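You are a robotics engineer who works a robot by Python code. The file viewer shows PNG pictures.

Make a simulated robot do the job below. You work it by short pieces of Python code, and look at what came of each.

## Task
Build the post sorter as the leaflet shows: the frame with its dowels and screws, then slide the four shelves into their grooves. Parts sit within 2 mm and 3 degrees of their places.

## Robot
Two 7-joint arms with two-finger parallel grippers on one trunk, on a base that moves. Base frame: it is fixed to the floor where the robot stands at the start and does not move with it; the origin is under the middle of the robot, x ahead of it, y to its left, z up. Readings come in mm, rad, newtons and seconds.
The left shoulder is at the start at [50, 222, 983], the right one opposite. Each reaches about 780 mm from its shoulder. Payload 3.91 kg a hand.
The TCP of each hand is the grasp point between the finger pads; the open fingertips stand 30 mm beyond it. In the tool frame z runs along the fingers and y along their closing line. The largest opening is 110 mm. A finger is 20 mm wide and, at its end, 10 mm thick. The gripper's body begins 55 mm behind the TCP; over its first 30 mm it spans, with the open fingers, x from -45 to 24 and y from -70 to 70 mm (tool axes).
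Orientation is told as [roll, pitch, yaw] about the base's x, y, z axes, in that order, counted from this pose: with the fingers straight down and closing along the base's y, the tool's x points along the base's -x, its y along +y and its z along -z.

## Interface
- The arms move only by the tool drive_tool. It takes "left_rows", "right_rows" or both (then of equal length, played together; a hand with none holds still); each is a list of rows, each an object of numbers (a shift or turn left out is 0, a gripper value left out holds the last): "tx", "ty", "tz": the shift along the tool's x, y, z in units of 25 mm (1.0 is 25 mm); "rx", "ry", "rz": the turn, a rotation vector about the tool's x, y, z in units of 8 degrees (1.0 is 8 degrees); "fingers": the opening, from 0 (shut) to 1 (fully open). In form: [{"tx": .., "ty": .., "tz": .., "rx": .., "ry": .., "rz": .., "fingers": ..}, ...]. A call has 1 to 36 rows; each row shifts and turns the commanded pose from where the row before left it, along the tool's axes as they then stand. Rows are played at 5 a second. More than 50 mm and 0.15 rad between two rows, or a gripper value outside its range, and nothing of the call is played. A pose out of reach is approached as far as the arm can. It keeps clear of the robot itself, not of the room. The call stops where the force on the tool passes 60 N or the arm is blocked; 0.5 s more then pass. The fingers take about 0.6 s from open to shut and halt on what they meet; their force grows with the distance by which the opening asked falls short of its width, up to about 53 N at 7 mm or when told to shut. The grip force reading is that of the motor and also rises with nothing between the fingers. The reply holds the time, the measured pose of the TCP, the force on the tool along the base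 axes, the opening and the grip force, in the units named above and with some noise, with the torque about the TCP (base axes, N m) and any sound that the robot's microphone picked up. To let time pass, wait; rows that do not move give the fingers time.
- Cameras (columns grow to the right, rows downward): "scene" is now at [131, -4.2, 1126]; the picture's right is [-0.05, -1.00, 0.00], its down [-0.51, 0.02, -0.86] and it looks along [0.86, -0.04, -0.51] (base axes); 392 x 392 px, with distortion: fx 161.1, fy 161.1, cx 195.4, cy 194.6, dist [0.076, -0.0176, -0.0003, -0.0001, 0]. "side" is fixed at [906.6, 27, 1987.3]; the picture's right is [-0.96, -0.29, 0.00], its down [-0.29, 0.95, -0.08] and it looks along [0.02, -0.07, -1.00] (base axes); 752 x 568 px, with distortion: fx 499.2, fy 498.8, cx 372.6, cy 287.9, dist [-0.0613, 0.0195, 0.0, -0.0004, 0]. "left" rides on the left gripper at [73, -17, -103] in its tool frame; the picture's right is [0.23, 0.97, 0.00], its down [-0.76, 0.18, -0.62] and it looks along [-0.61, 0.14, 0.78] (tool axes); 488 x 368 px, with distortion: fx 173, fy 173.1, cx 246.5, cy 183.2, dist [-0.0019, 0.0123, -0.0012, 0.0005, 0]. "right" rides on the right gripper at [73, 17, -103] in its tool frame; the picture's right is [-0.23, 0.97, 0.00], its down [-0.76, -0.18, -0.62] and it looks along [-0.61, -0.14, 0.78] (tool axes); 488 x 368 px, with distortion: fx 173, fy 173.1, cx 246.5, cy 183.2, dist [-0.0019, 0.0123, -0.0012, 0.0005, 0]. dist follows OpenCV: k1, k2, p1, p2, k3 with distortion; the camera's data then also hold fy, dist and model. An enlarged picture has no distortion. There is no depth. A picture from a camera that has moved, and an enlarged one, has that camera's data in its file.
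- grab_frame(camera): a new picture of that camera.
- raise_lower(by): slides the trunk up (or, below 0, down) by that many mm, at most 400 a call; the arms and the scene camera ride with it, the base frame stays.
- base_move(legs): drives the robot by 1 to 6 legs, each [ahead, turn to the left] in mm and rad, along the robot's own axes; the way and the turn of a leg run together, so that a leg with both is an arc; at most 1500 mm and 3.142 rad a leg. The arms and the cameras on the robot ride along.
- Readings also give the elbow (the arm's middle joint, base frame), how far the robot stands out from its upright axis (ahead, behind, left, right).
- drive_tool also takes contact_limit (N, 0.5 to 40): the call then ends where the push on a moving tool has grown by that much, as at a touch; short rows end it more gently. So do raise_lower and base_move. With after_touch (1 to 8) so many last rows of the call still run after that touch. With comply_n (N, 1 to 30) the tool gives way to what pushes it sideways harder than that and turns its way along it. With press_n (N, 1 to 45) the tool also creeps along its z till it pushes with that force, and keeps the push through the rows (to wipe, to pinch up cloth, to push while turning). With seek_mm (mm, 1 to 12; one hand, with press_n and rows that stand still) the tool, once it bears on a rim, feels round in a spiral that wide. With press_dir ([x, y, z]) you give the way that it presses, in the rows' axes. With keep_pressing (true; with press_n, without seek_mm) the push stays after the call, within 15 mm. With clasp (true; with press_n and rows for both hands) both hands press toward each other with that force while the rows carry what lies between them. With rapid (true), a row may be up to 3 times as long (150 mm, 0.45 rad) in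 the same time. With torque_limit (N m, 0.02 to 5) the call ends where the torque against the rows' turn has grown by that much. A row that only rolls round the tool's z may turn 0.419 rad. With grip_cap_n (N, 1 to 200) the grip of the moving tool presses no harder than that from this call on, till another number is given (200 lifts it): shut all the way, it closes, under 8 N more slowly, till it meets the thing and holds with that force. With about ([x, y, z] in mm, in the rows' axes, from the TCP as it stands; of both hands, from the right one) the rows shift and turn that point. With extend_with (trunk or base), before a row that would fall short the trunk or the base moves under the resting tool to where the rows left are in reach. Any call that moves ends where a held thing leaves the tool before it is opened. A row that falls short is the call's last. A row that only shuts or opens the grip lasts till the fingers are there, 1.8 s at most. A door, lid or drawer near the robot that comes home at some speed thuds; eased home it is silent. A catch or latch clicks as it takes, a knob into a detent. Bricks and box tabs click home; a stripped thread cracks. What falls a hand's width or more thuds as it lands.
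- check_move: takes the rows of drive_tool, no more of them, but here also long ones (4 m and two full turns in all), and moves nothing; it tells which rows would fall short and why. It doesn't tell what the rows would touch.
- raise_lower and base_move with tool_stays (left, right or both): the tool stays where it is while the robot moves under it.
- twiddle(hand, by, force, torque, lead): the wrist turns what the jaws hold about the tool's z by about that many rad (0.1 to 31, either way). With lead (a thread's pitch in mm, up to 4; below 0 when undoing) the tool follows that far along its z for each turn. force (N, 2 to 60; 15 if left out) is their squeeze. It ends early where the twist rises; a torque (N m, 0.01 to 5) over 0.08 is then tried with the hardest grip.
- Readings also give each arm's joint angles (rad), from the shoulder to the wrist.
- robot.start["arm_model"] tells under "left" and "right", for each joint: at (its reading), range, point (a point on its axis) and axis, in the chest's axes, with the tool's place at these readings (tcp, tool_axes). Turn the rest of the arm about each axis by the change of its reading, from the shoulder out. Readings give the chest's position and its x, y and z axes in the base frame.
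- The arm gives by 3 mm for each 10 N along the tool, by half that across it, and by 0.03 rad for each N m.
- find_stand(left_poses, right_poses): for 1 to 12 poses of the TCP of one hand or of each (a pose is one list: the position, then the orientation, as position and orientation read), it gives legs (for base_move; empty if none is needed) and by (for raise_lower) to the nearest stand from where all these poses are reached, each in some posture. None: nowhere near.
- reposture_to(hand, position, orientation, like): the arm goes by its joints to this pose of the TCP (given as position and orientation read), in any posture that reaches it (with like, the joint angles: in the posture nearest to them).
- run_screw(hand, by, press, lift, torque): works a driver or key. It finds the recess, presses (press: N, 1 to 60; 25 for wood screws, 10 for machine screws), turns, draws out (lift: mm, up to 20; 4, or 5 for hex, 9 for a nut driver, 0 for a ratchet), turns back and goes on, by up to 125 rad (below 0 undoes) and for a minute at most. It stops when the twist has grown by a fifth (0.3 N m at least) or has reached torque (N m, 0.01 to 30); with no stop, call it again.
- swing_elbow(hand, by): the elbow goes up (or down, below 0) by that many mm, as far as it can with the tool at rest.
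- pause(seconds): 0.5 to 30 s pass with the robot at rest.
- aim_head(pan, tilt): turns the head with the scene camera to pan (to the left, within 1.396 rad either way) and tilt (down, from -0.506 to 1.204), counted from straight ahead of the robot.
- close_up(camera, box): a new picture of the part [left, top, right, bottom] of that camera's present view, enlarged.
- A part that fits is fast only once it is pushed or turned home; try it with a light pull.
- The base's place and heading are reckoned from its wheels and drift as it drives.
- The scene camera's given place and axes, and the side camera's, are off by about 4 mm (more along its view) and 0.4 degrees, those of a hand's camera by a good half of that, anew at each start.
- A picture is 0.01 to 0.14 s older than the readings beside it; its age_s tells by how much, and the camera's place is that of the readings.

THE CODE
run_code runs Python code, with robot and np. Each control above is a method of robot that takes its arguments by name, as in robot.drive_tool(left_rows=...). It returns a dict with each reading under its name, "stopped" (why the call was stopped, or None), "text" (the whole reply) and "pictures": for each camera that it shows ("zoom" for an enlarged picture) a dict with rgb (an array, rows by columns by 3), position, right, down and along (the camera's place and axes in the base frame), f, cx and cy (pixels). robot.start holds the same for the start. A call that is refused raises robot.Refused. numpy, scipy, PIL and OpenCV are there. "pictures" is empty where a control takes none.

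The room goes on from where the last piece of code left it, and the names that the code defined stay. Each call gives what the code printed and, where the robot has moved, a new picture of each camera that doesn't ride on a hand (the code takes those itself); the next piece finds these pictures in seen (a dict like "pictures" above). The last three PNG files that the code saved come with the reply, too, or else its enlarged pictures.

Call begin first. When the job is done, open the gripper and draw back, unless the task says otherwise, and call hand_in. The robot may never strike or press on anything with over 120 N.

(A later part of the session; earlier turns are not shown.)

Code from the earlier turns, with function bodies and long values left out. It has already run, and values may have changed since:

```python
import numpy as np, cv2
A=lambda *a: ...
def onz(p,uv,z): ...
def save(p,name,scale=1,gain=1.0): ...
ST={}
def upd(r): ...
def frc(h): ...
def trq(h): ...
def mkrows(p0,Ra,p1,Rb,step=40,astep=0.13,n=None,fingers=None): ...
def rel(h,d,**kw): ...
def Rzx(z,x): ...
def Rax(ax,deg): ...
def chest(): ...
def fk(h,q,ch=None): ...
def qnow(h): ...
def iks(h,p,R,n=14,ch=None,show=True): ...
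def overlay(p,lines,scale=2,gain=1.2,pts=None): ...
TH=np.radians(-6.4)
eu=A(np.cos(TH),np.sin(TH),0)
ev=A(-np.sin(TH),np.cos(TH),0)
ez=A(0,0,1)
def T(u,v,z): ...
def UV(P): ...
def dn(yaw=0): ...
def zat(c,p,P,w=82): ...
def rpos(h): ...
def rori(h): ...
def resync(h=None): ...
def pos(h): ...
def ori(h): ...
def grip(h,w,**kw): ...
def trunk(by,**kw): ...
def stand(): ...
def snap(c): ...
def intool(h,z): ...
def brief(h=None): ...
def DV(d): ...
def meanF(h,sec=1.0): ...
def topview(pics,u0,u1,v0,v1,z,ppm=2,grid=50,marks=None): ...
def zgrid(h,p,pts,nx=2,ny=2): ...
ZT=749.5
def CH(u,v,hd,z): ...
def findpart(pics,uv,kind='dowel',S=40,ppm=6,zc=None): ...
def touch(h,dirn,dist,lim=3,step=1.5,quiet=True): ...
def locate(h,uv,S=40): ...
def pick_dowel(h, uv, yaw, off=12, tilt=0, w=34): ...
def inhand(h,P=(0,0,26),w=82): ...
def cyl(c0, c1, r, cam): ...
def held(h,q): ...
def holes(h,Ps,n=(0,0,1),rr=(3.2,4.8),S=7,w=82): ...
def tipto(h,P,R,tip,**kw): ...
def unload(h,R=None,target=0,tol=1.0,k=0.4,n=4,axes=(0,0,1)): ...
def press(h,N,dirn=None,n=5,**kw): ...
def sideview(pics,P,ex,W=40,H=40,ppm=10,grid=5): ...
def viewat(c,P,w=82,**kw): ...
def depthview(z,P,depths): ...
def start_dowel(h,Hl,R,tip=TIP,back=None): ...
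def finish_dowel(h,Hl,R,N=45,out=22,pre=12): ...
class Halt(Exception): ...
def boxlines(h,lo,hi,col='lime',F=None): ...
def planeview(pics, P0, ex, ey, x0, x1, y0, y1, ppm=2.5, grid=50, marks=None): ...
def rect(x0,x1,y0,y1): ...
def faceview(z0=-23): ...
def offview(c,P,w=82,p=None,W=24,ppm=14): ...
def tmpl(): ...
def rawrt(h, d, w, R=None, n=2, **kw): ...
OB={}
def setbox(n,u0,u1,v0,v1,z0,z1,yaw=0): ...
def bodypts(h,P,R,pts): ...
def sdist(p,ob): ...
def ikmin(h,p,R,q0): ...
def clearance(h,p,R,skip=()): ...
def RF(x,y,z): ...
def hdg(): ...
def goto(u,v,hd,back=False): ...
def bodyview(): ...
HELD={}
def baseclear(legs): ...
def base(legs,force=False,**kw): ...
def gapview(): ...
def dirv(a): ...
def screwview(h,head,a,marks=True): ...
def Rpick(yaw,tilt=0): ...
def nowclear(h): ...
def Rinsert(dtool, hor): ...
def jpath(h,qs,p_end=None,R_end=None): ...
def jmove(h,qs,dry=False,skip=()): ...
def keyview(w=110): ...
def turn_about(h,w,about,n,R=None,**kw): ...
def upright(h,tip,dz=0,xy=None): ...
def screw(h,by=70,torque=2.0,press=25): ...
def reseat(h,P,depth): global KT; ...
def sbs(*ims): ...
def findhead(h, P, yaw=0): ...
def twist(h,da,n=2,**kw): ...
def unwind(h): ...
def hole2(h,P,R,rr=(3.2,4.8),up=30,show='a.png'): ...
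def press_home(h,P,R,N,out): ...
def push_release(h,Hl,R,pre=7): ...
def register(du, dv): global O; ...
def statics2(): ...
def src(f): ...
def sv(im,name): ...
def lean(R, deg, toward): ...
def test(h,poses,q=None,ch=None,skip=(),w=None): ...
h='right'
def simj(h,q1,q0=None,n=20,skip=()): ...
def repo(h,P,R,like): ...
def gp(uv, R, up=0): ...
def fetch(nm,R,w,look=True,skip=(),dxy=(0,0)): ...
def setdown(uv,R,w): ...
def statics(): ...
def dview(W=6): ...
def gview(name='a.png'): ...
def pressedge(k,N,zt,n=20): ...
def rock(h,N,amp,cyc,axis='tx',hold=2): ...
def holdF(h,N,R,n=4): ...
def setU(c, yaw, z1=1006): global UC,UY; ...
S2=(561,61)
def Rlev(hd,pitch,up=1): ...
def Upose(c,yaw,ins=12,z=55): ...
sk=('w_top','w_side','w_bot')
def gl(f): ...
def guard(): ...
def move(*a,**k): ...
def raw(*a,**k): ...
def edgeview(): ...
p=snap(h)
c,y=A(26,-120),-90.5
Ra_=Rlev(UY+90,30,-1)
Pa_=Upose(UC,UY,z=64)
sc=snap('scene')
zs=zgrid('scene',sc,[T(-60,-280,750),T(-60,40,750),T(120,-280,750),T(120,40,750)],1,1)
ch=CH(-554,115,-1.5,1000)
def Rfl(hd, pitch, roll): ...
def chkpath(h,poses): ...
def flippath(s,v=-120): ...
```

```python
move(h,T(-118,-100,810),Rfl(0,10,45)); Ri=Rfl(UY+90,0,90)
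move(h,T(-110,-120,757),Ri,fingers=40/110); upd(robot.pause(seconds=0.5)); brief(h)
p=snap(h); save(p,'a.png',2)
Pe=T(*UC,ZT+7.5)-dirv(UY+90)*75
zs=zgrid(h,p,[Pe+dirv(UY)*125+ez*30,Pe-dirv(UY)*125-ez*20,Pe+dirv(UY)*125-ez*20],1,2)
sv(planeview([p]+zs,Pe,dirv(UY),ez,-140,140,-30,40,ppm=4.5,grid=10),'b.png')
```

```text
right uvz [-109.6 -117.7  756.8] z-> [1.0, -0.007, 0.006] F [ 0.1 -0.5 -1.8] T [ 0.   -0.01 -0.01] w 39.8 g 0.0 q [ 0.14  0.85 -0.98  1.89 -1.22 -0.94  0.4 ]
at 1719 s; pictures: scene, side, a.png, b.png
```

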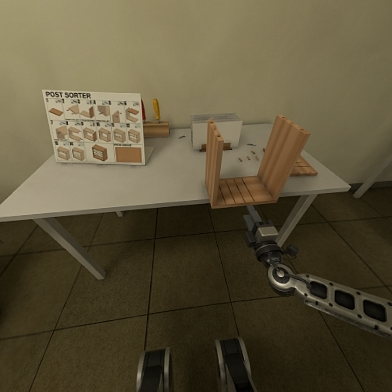

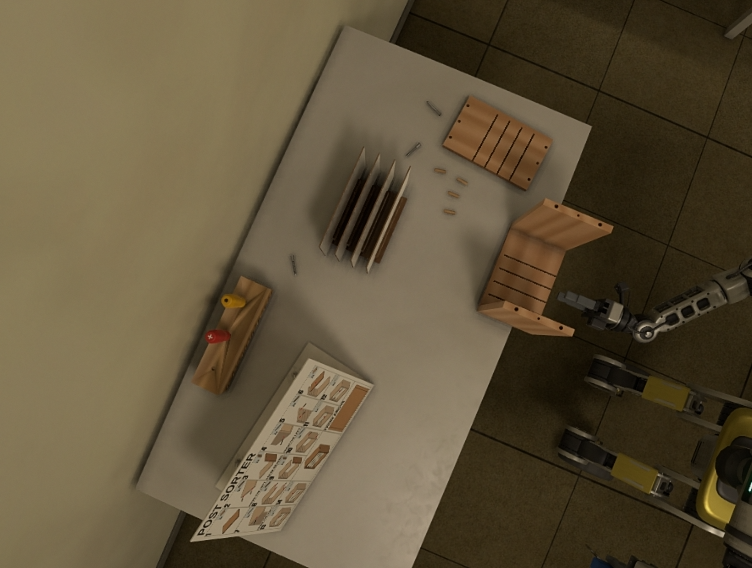

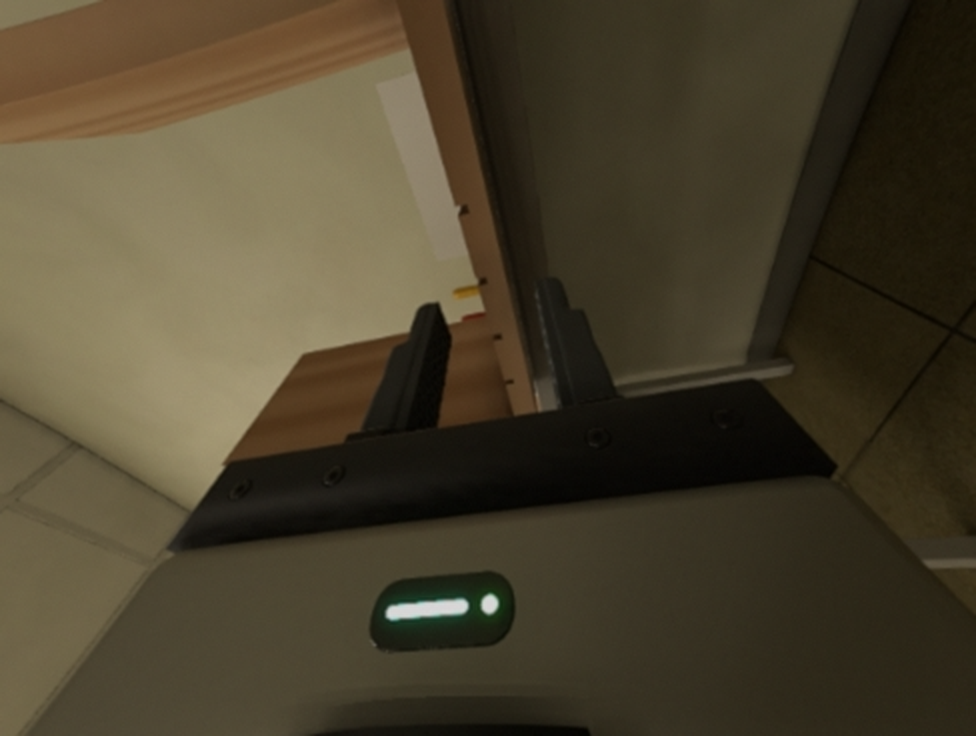

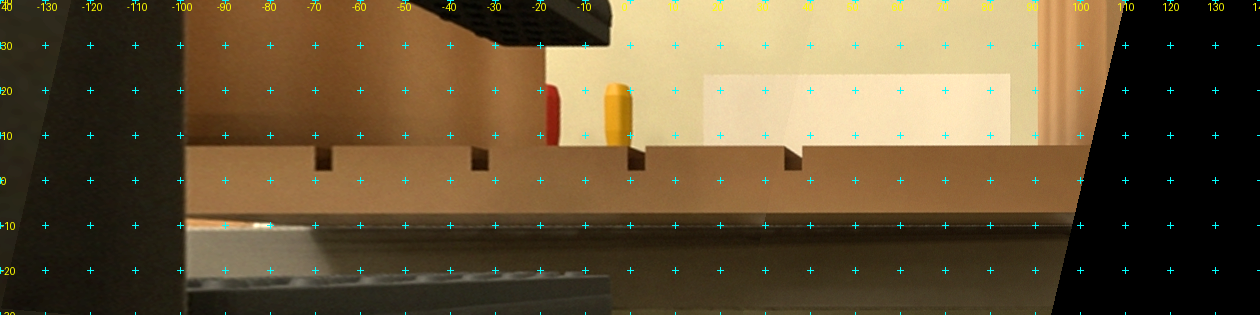

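```python
Pi=Pe+dirv(UY+90)*13.5+ez*0.2
move(h,Pi,Ri,contact_limit=2.5,step=6,skip=sk); upd(robot.pause(seconds=0.5)); print(UV(rpos(h)),meanF(h,0.5))
grip(h,0,grip_cap_n=15); print(meanF(h,0.5),ST[h+'_grip_width']); grip(h,0,grip_cap_n=200); print(meanF(h,0.5),DV(trq(h)))
UT=(rori(h).T@(Pe-rpos(h))); print('edge centre in tool',UT)
HELD[h]=[(x,y,z) for x in(-120,0,120) for y in(7.5,-120,-247.5) for z in(-13,137) if not (x==0 and y<0)]
for k in sk: del OB[k]
def reflook():
    p=snap(h); return p
pa=snap(h)
rel(h,ez*30,step=4); print(meanF(h,0.5),DV(trq(h))); brief(h)
pb=snap(h); sv(sbs(pa['rgb'],pb['rgb']),'a.png')
```

```text
[ -35.88 -120.47  757.1 ] [ 0.04 -0.35 -0.2 ]
[-0.37  0.1   0.33] 14.9
[ 0.1  -0.18  0.77] [-0.03  0.02 -0.03]
edge centre in tool [ -1.15   0.2  -13.03]
[ -0.1    0.15 -11.57] [ 0.04  0.72 -0.01]
right uvz [ -35.8 -120.   786.9] z-> [1.0, -0.004, -0.004] F [ -0.1   0.3 -11.4] T [ 0.04  0.72 -0.01] w 14.5 g 46.7 q [ 0.34  0.79 -0.95  1.8  -1.01 -0.82  0.27]
at 1731 s; pictures: scene, side, a.png
```

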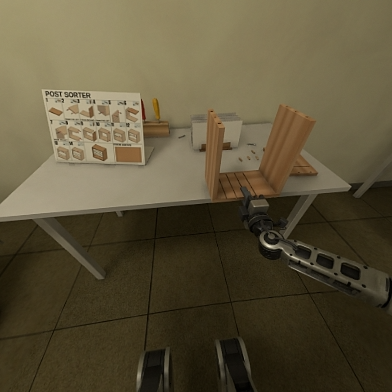

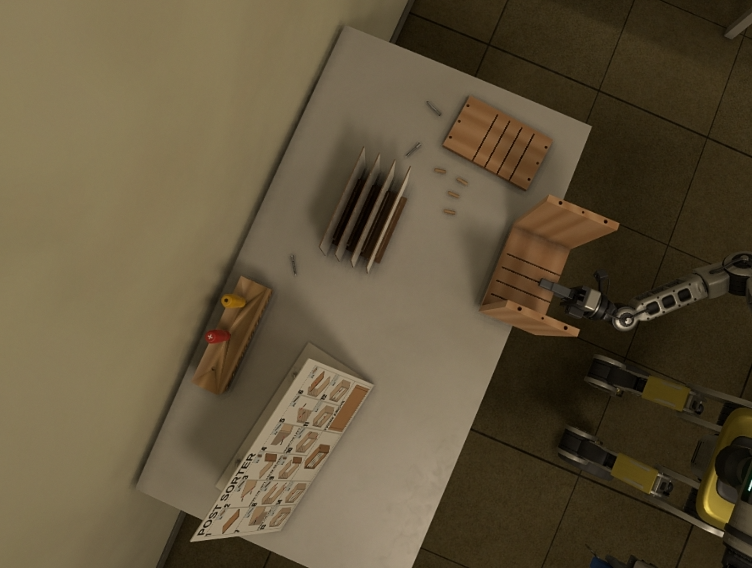

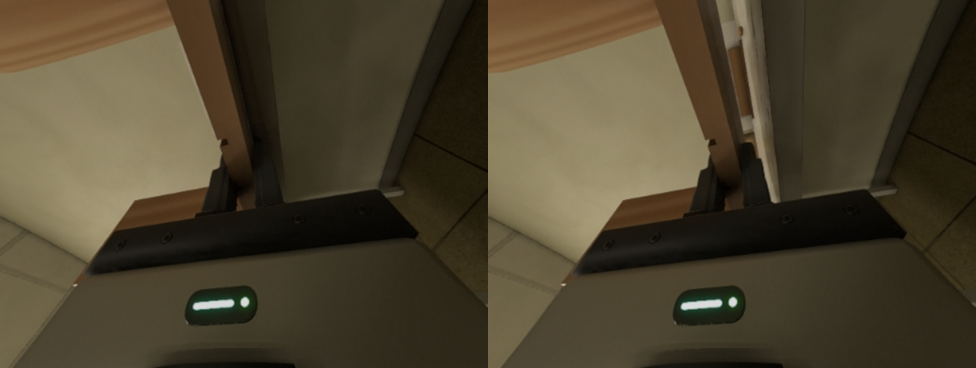

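```python
def heldmin(h): return min(held(h,q)[2] for q in HELD[h])-ZT
vv=-120
move(h,T(-20,vv,900),Rfl(0,10,90),step=12,astep=0.05); move(h,T(0,vv,1065),Rfl(0,50,90),step=12,astep=0.05)
print(meanF(h,0.5),ori(h).T@trq(h),ST[h+'_grip_width'],heldmin(h),qnow(h)); pb=snap(h)
move(h,T(0,vv,1065),Rfl(0,50,45),astep=0.05); print(meanF(h,0.5),ori(h).T@trq(h),ST[h+'_grip_width'],heldmin(h)); pc=snap(h)
move(h,T(0,vv,1065),Rfl(0,50,0),astep=0.05); print(meanF(h,0.5),ori(h).T@trq(h),ST[h+'_grip_width'],heldmin(h),qnow(h)); pd=snap(h)
sv(sbs(pb['rgb'],pc['rgb'],pd['rgb']),'a.png')
```

```text
[ -0.28  -0.26 -11.13] [-1.23 -0.02  0.01] 14.6 205.94400082944935 [ 1.44  0.7  -0.86  1.7   0.99 -1.71 -0.86]
[  0.3   -0.04 -11.21] [-1.03  0.3   0.45] 14.6 152.58214145090187
[  0.09   0.32 -11.3 ] [-0.75  0.45  0.6 ] 14.6 134.1211519907306 [ 1.3   0.58 -0.64  1.7   0.83 -1.84  0.61]
at 1746 s; pictures: scene, side, a.png
```

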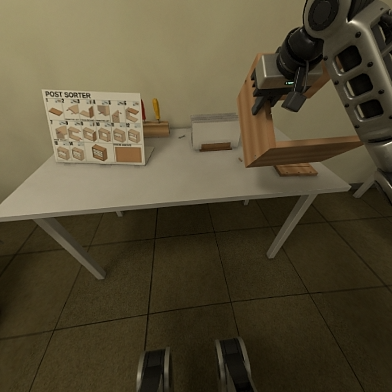

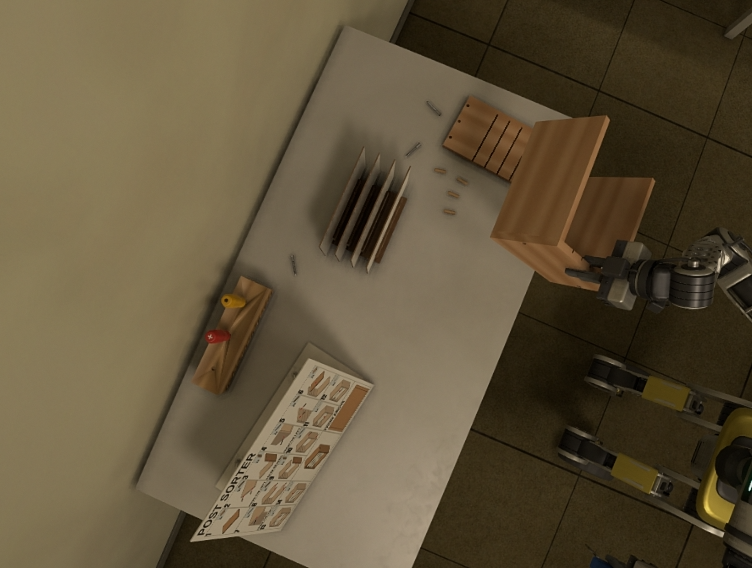

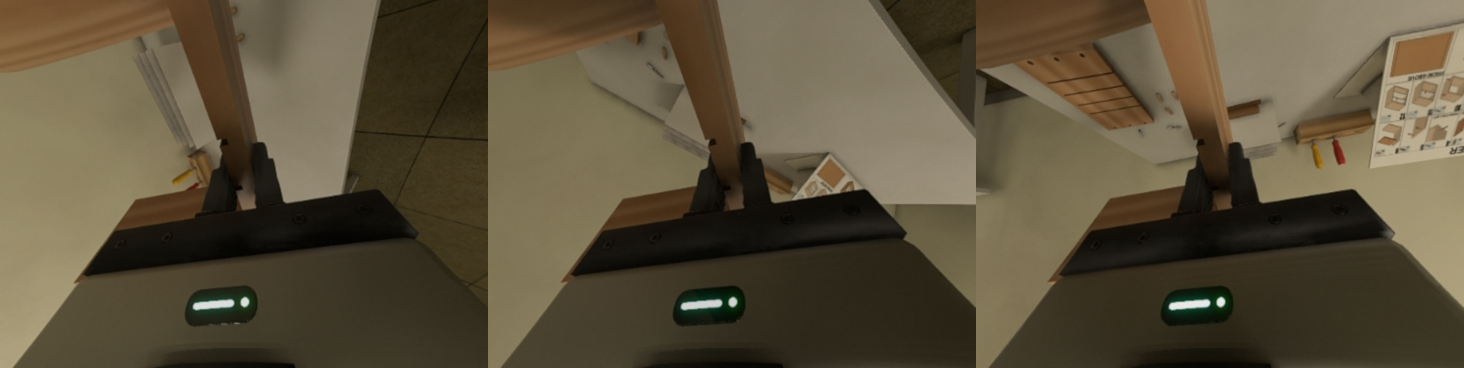

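```python
move(h,T(0,vv,1065),Rfl(0,50,-90),astep=0.06); print(meanF(h,0.5),ori(h).T@trq(h),ST[h+'_grip_width'],heldmin(h),qnow(h))
move(h,T(20,-150,1040),Rfl(0,0,-90),astep=0.05,step=10); print(meanF(h,0.5),ori(h).T@trq(h),heldmin(h),qnow(h))
move(h,T(40,-165,1015),Rfl(0,0,-90),step=8); upd(robot.pause(seconds=0.5)); brief(h)
sc=snap('scene'); z=zat('scene',sc,T(90,-165,870),150); save(z,'a.png',2); save(snap(h),'b.png',2)
```

```text
[ -0.    -0.15 -11.57] [-0.26 -0.01  0.01] 14.5 52.04211047755541 [ 1.3   0.59 -0.64  1.7   0.84 -1.83  2.18]
[  0.12   0.07 -11.11] [ 0.7  -0.02  0.02] 41.513123365012916 [ 0.69  0.81 -0.54  2.03  0.01 -0.9   2.5 ]
right uvz [  39.3 -164.4 1016.2] z-> [1.0, -0.002, -0.003] F [ -0.7  -0.2 -10.4] T [ 0.02  0.69 -0.05] w 14.5 g 47.0 q [ 0.66  0.79 -0.53  1.93 -0.02 -0.79  2.5 ]
at 1760 s; pictures: scene, side, a.png, b.png
```

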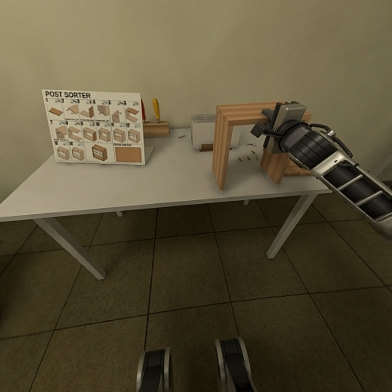

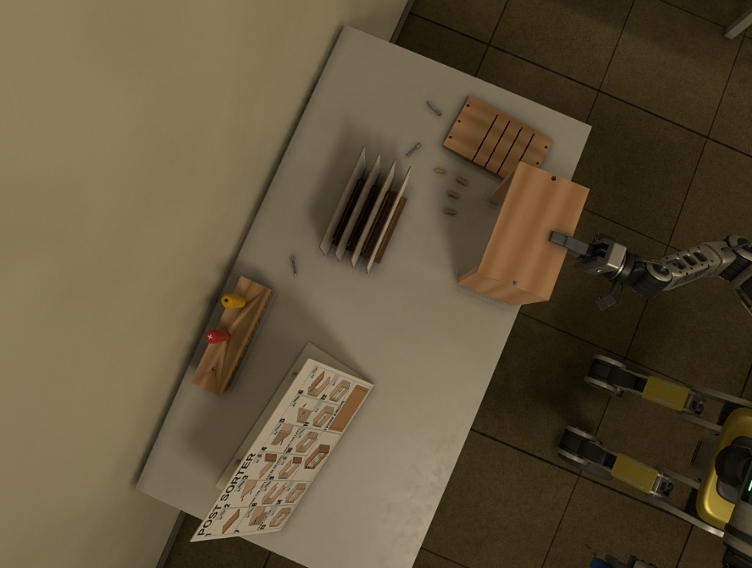

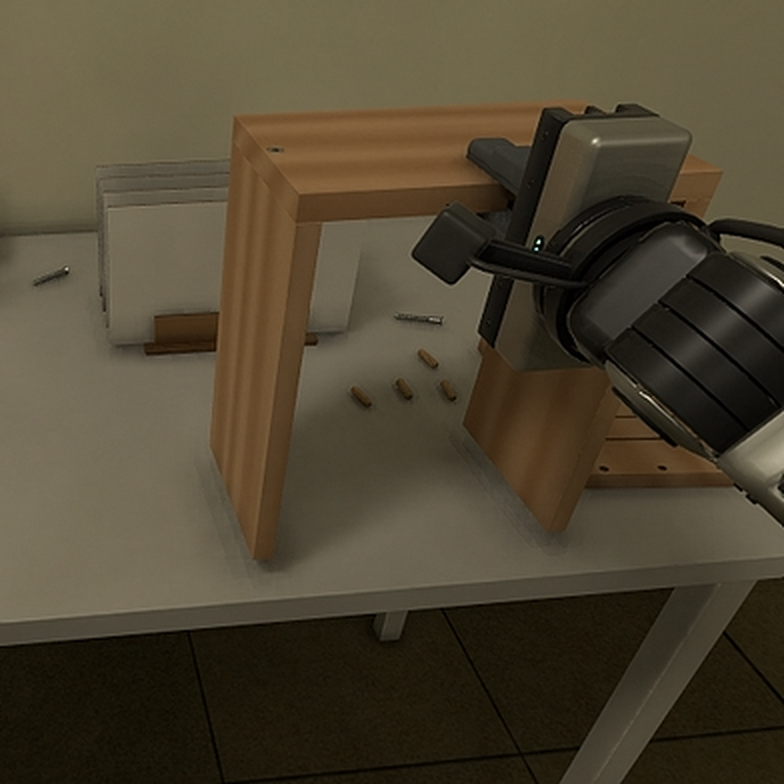

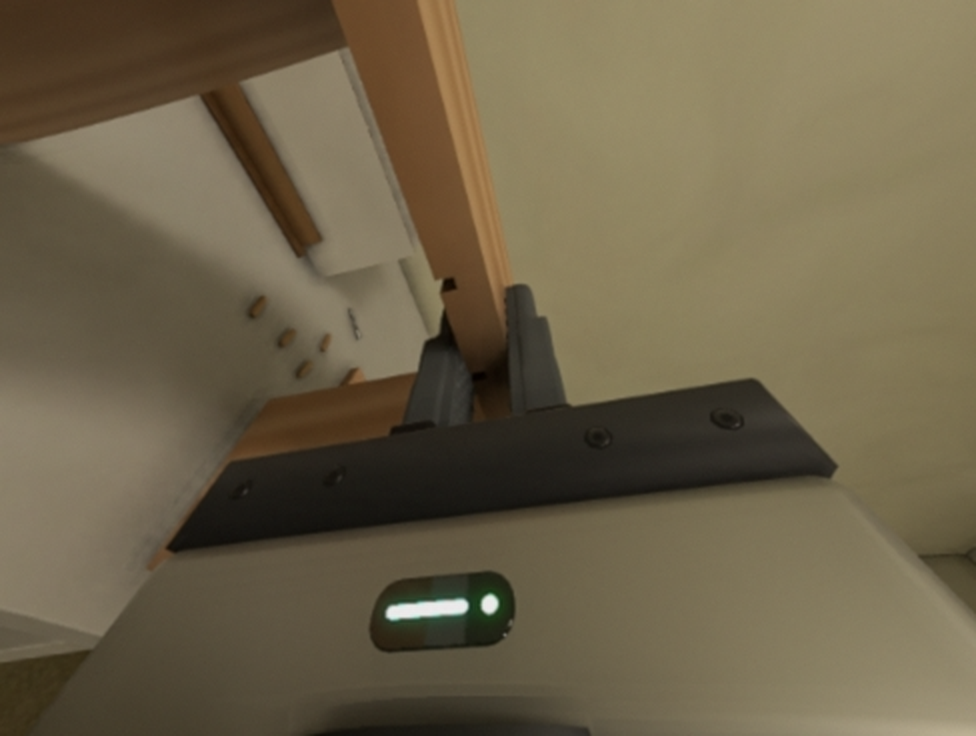

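```python
Ri=Rfl(0,0,-90)
ok=touch(h,-ez,24,lim=4,step=1.5); print(ok,UV(rpos(h)),meanF(h,0.5),DV(trq(h)))
print(unload(h,Ri,k=0.3,tol=1.5,n=5),UV(rpos(h)),DV(trq(h)))
grip(h,0,grip_cap_n=5); print(meanF(h,0.5),DV(trq(h)))
grip(h,40); HELD[h]=[]; upd(robot.pause(seconds=0.5)); resync(h); PU=rpos(h).copy(); print(UV(PU))
move(h,PU-eu*75,Ri,step=15); upd(robot.pause(seconds=0.5))
def setUi(c,yaw):
    setU(c,yaw,1005); OB['w_side']=(T(*c,997),Rax(ez,np.degrees(TH)+yaw),A(120,75,8))
setUi(UV(PU+eu*62)[:2],90)
p=snap(h); Pe=T(*UC,ZT+247.5)-eu*75
zs=zgrid(h,p,[Pe+ev*125+ez*10,Pe-ev*125-ez*30,Pe+ev*125-ez*30],1,2)
sv(planeview([p]+zs,Pe,-ev,ez,-140,140,-60,30,ppm=4.5,grid=10),'b.png')
sd=snap('side'); sv(topview([sd]+zgrid('side',sd,[T(0,-320,1005),T(220,-320,1005),T(0,0,1005),T(220,0,1005)],1,1),0,220,-320,0,1004.5,3,20),'a.png')
```

```text
True [  40.88 -165.19  996.9 ] [ 0.76  0.01 -5.5 ] [-0.08  0.6   0.02]
[-0.   -0.    0.91] [  40.88 -165.19  996.9 ] [-0.05  0.51  0.  ]
[-0.54  0.39 -0.85] [0.04 0.3  0.02]
[  41.3  -164.44  995.  ]
at 1773 s; pictures: scene, side, b.png, a.png
```

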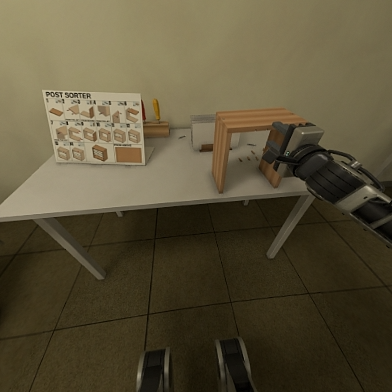

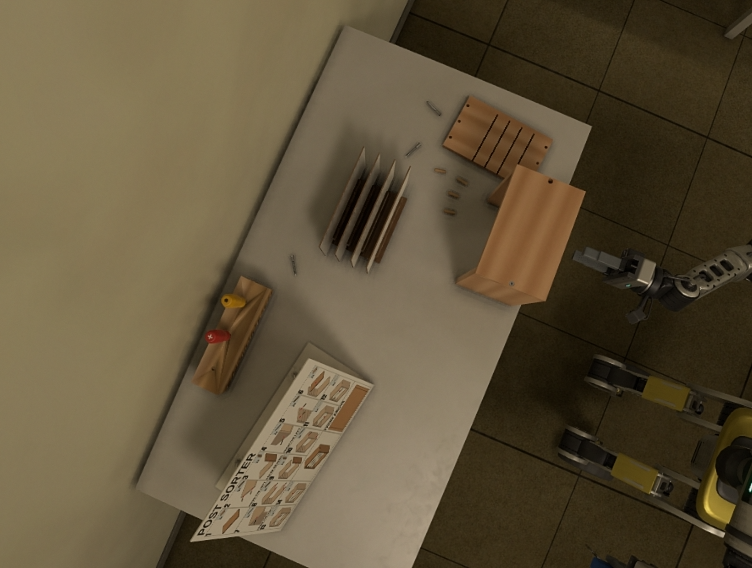

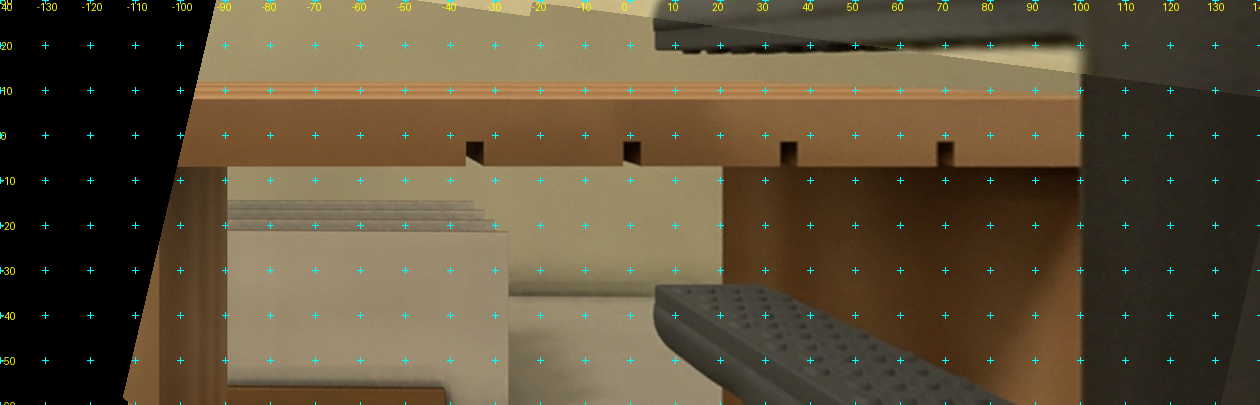

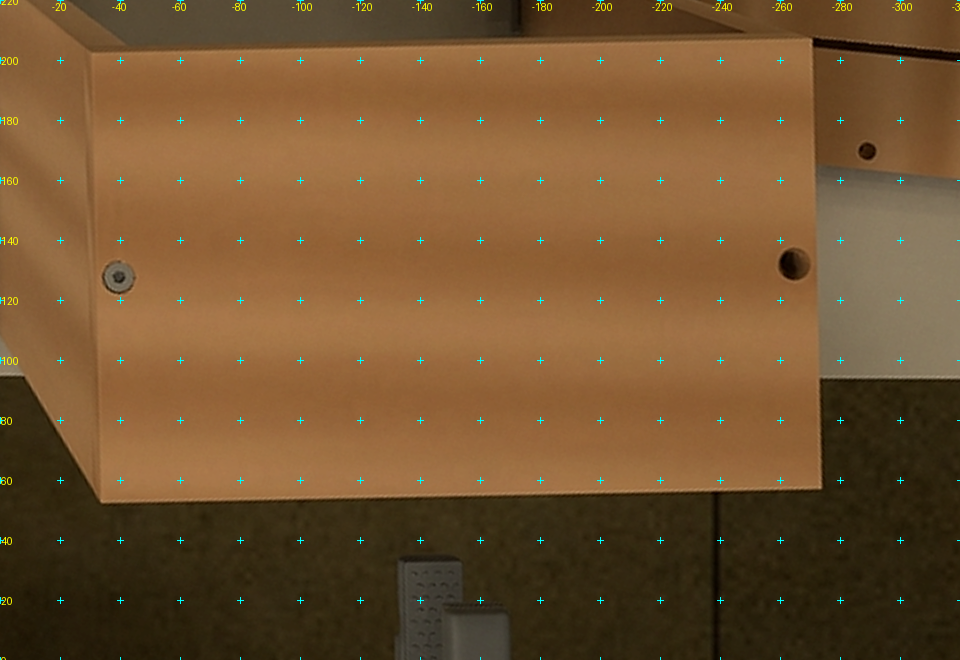

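```python
move(h,PU-eu*120+ez*30,Rfl(0,20,-70)); move(h,T(-120,-150,1050),Rfl(0,70,0)); trunk(1107-chest()[0][2]); move(h,RF(340,-230,1100),dn(hdg())); brief()
upd(robot.aim_head(pan=1.1,tilt=0.45)); sc=snap('scene'); save(sc,'a.png',2)
```

```text
left uvz [-247.1  379.8 1115.1] z-> [-0.003, 0.004, -1.0] F [-0.4 -0.  -1.2] T [ 0.02  0.   -0.02] w 21.5 g 49.0 q [ 2.42  1.17 -1.78  2.11  2.16 -1.9   0.99]
right uvz [-218.9 -123.3 1102.3] z-> [0.002, 0.001, -1.0] F [ 0.4  1.  -0.7] T [-0.03  0.05 -0.02] w 40.5 g 0.2 q [ 1.84  0.98 -1.21  2.02  1.99 -2.01  1.16]
at 1781 s; pictures: scene, side, a.png
```

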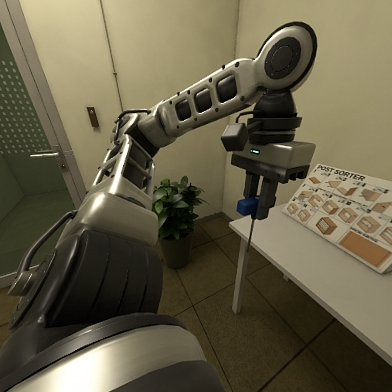

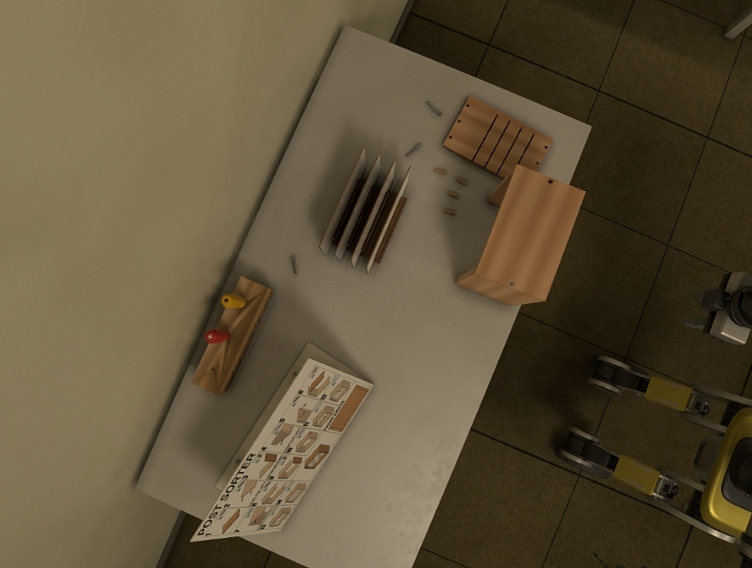

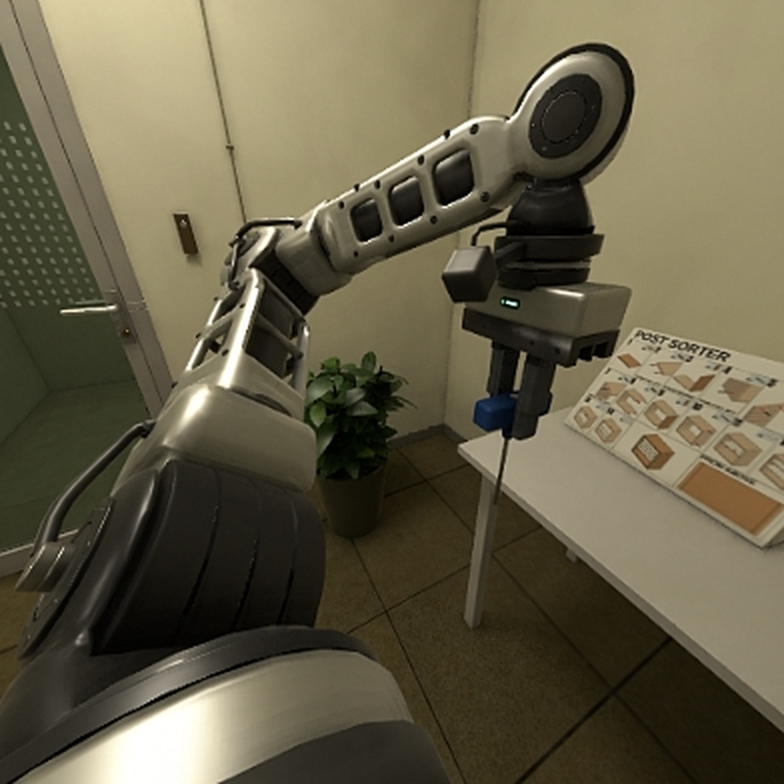

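```python
print(UV(onz(sc,(176,266),0)))
upd(robot.aim_head(pan=-0.5,tilt=0.6))
goto(-200,300,39)
sc=snap('scene'); save(sc,'a.png',2)
Rs2=Rpick(-55,14)
test(h,[(T(330,130,1090),dn(10)),(T(480,100,960),Rpick(-40,20)),(gp(S2,Rs2,60),Rs2),(gp(S2,Rs2,0),Rs2)])
```

```text
[-115.77 1228.4     0.  ]
stand uv [-213.  294. 1107.] heading 38.8
[ 330.  130. 1090.] q [ 2.92  1.41 -2.49  1.71  1.81 -1.96  0.76] err 22.6 marg 0.05 sw 414 elb [ 172.  -55. 1162.] {}
[480. 100. 960.] q [ 1.54  1.41 -1.44  1.44  1.21 -1.62  1.38] err 0.0 marg 0.06 sw 466 elb [ 201.  -31. 1108.] {('cam', 'leaflet'): 15}
[557.  66. 841.] q [ 1.27  1.03 -1.29  0.57  1.24 -1.36  1.2 ] err 0.0 marg 0.53 sw 574 elb [ 247.   66. 1062.] {('body', 'rack'): 15}
[557.  66. 781.] q [ 1.15  0.87 -1.11  0.3   1.14 -1.23  1.09] err 0.0 marg 0.27 sw 585 elb [ 250.  104. 1031.] {('body', 'rack'): 14, ('body', 'block'): 23}
at 1788 s; pictures: scene, side, a.png
```

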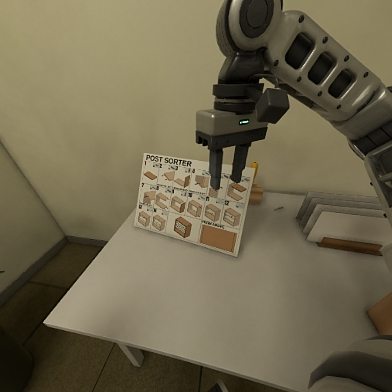

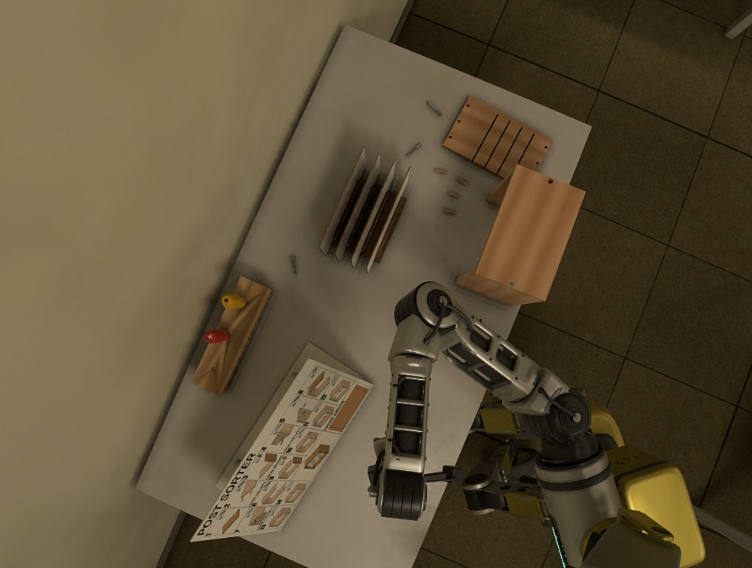

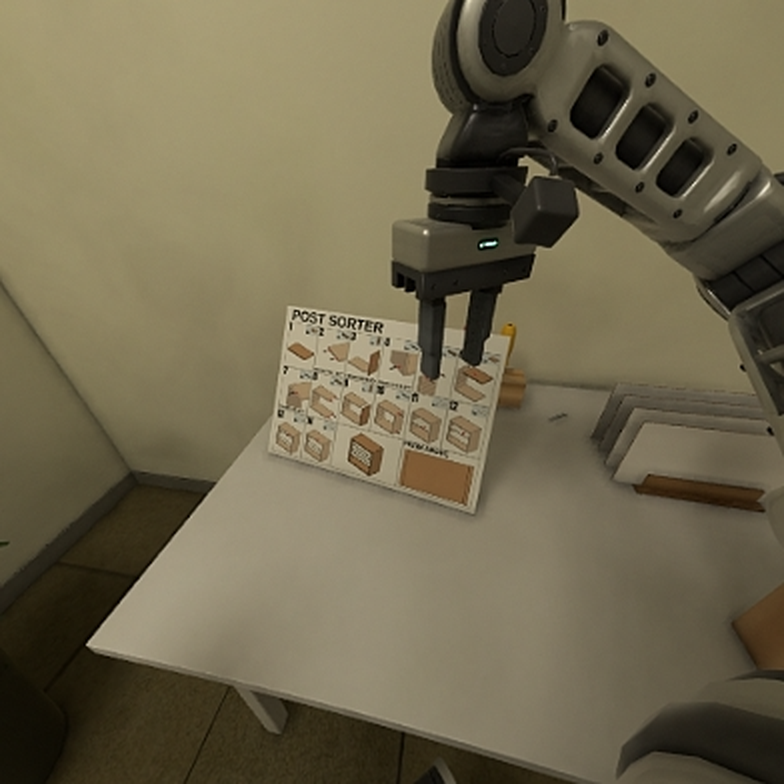

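```python
base([[25,0]]); stand()
move(h,T(300,200,1090),Rpick(20,12)); print(qnow(h),UV(fk(h,qnow(h))[2][3]))
move(h,T(420,120,1030),Rpick(5,15)); print(qnow(h),UV(fk(h,qnow(h))[2][3]))
move(h,T(490,100,930),Rpick(-10,20),fingers=30/110); print(qnow(h),UV(fk(h,qnow(h))[2][3])); upd(robot.pause(seconds=0.5))
p=snap(h); L_=[([T(u,14,760),T(u,14,897),T(u,-100,897)],'lime',str(u)) for u in (378,417,455,493)]
sv(overlay(p,L_,2.2),'a.png'); sv(screwview(h,(575,40),125),'b.png')
```

```text
stand uv [-194.  309. 1108.] heading 39.0
[ 1.92  1.54 -1.28  2.1   1.75 -1.99  0.91] [ 191.4   -47.42 1122.95]
[ 1.73  1.64 -1.36  1.75  1.46 -1.73  0.67] [ 171.15  -65.72 1111.44]
[ 1.53  1.57 -1.52  1.55  1.3  -1.35  0.87] [ 188.67  -50.62 1107.69]
at 1794 s; pictures: scene, side, a.png, b.png
```

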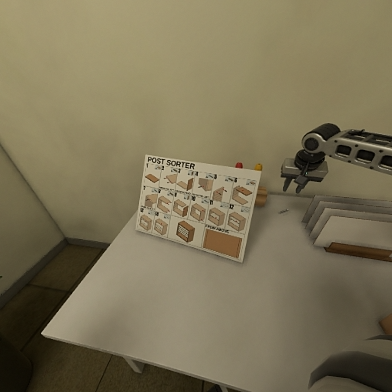

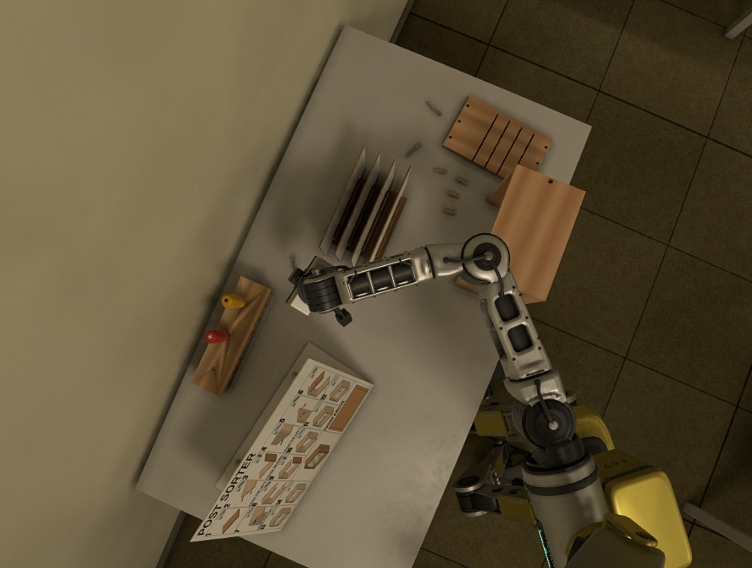

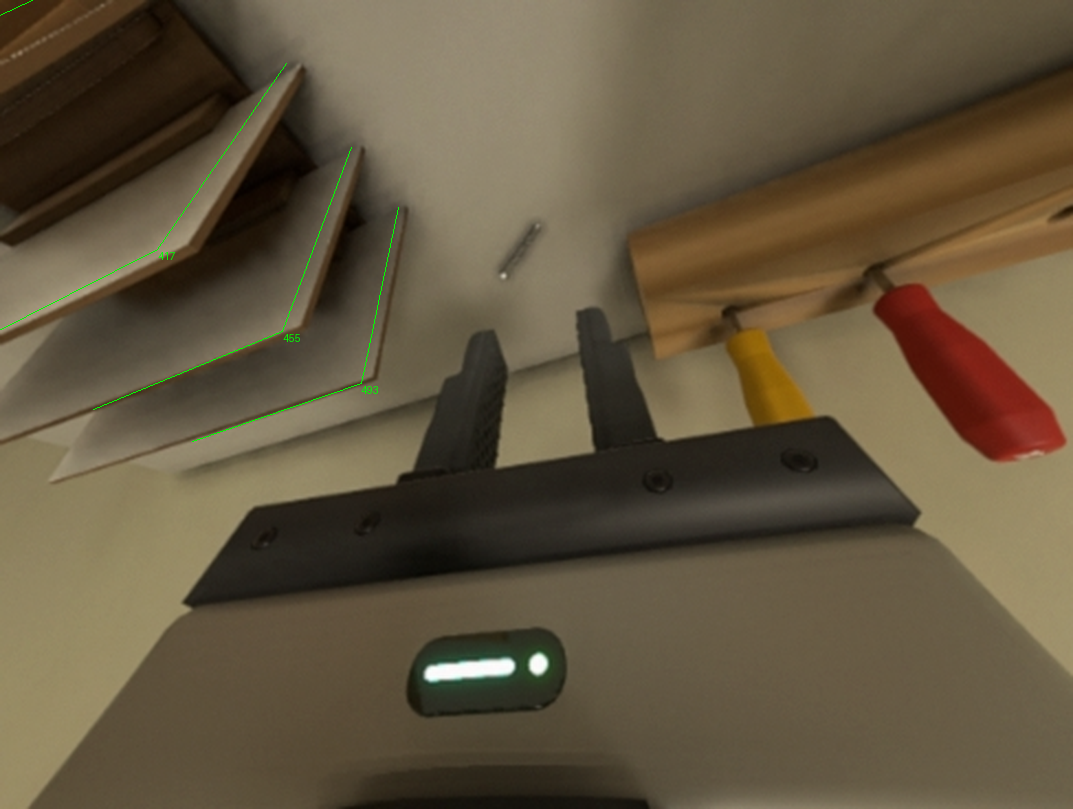

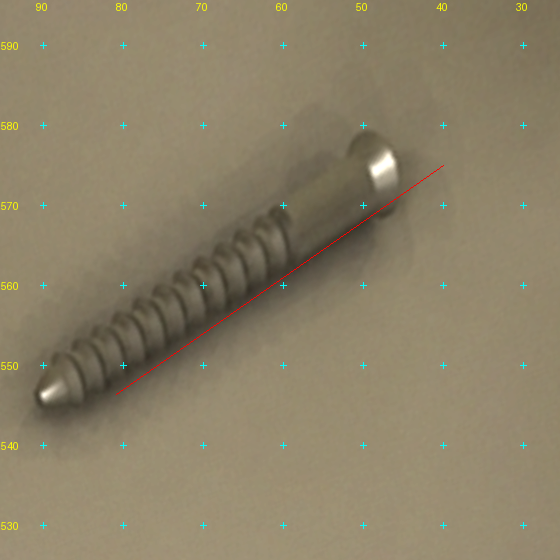

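```python
register(-1,7)
S2=A(560,64); Rs2=Rpick(-56,15)
move(h,T(525,90,890),Rpick(-35,17),step=20); print(UV(fk(h,qnow(h))[2][3]))
move(h,gp(S2,Rs2,45),Rs2,step=10,contact_limit=3,fingers=26/110); print(qnow(h),UV(fk(h,qnow(h))[2][3]))
move(h,gp(S2,Rs2,18),Rs2,step=8,contact_limit=3); upd(robot.pause(seconds=0.5))
sv(screwview(h,S2-DV(dirv(124))[:2]*28,124),'b.png'); save(snap(h),'a.png',2)
```

```text
[ 227.54  -14.8  1098.99]
[ 1.31  1.16 -1.54  0.81  1.38 -1.28  1.37] [ 255.84   37.67 1073.34]
at 1800 s; pictures: scene, side, b.png, a.png
```

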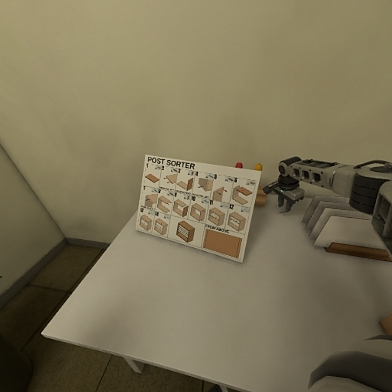

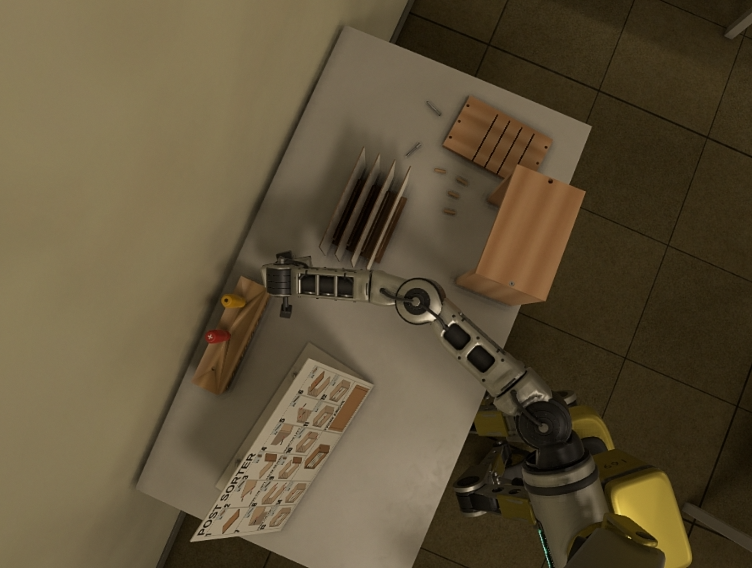

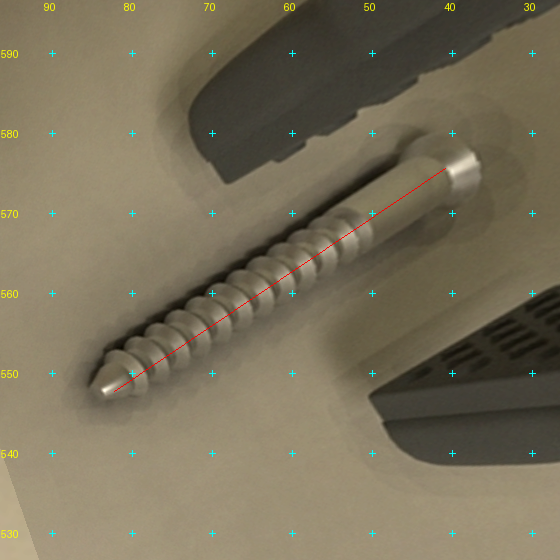

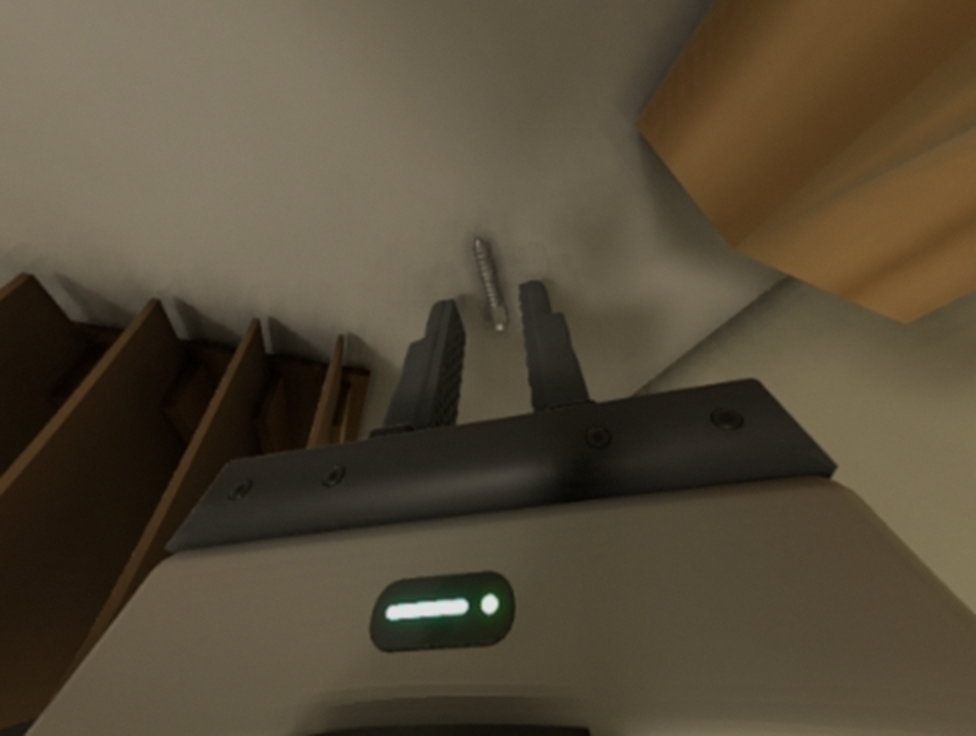

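```python
S2g=S2-DV(dirv(124))[:2]*4
move(h,gp(S2g,Rs2,4),Rs2,step=4,contact_limit=3); ok=touch(h,-ez,8,lim=2.5); print(ok,UV(pos(h)))
rel(h,ez*0.5); grip(h,0,grip_cap_n=20); print('w',ST[h+'_grip_width'],frc(h))
rel(h,ez*25,step=8); print('w',ST[h+'_grip_width']); save(snap(h),'a.png',2)
move(h,T(530,90,890),Rpick(-40,17),step=15); brief(h)
```

```text
True [559.81  65.53 781.9 ]
w 5.8 [ 0.3  0.3 -0.2]
w 5.8
right uvz [529.9  87.4 887.6] z-> [0.22, -0.189, -0.957] F [0.1 0.2 0.6] T [0.03 0.03 0.  ] w 5.8 g 18.9 q [ 1.39  1.34 -1.46  1.21  1.27 -1.41  1.28]
at 1809 s; pictures: scene, side, a.png
```

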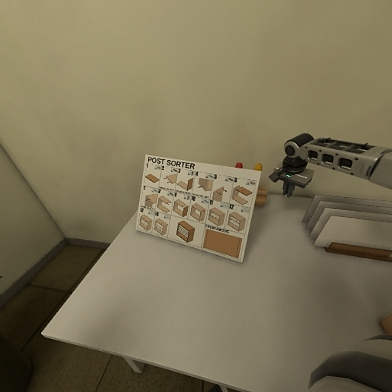

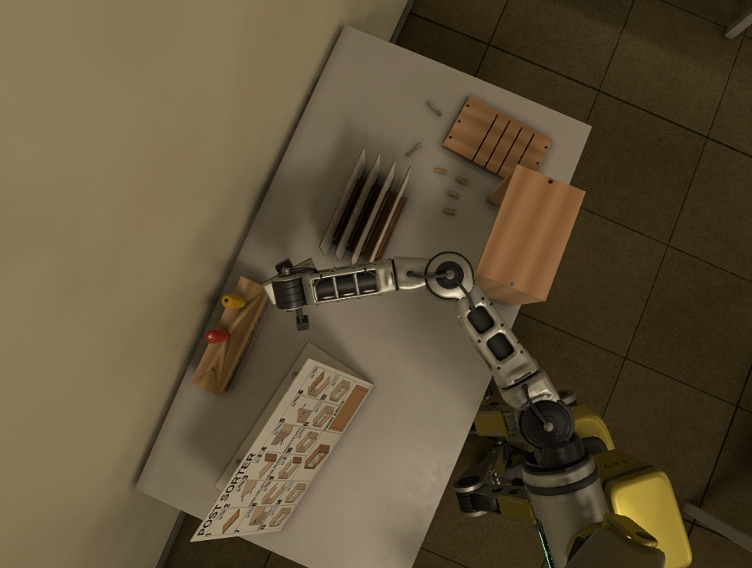

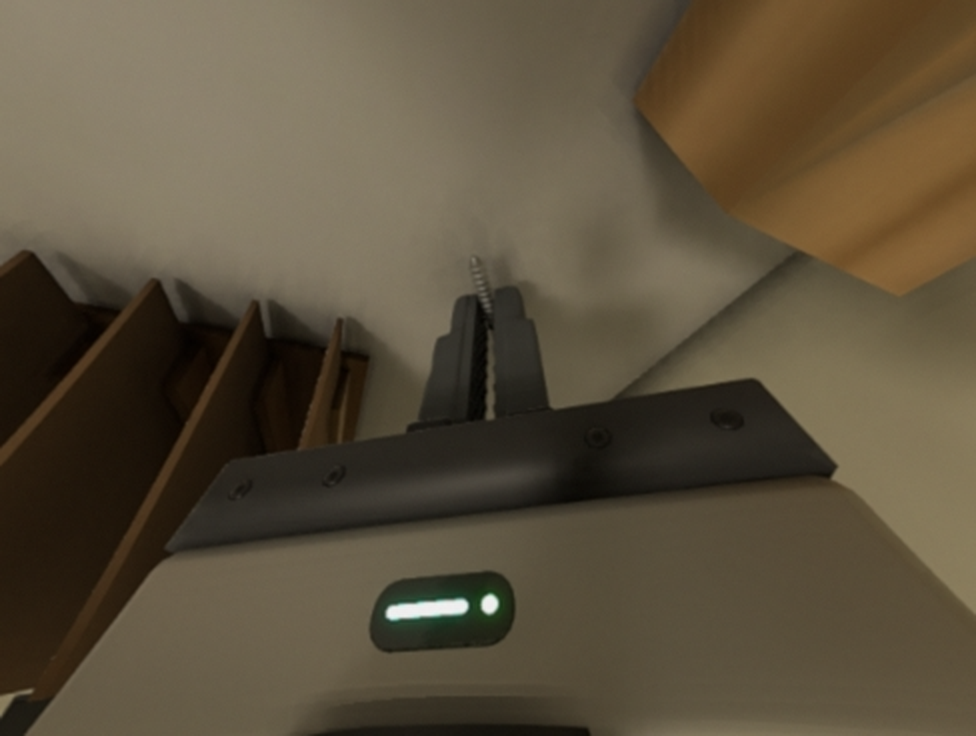

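```python
Rd=Rpick(10,15); SP=A(170,370); Rr=Rpick(190,8)
pl_=[(T(470,110,940),Rpick(-10,15)),(T(300,130,920),Rpick(15,0)),(T(200,230,900),Rpick(15,0)),(T(175,360,860),Rd),(gp(SP,Rd,0),Rd),(T(165,365,840),dn(100)),(gp(SP,Rr,0),Rr)]
test(h,pl_); chkpath(h,pl_)
```

```text
[470. 110. 940.] q [ 1.15  1.56 -1.09  1.59  1.36 -1.46  0.9 ] err 0.0 marg 0.54 sw 438 elb [ 192.  -56. 1107.] {}
[300. 130. 920.] q [ 0.61  1.95 -0.82  2.14  1.75 -1.26  0.71] err 0.0 marg 0.37 sw 315 elb [ 129.  -86. 1195.] {}
[200. 230. 900.] q [ 0.53  1.55 -0.61  2.46  1.51 -1.54  1.33] err 5.0 marg 0.05 sw 233 elb [ 191.  -56. 1100.] {}
[175. 360. 860.] q [ 1.45  0.92 -1.73  2.41  1.1  -1.57  2.04] err 7.0 marg 0.05 sw 246 elb [ 279.  109. 1081.] {}
[163. 369. 781.] q [ 1.13  0.84 -1.7   2.29  0.8  -1.55  2.04] err 0.0 marg 0.22 sw 278 elb [ 266.  119. 1013.] {}
[165. 365. 840.] q [ 1.41  0.94 -1.7   2.27  1.33 -1.44  0.3 ] err 0.0 marg 0.19 sw 283 elb [ 277.  102. 1073.] {}
[174. 371. 781.] q [ 1.18  0.91 -1.61  2.07  1.32 -1.36 -1.46] err 0.0 marg 0.26 sw 333 elb [ 268.  102. 1031.] {}
15 every row is in reach
at 1809 s; pictures: scene, side
```

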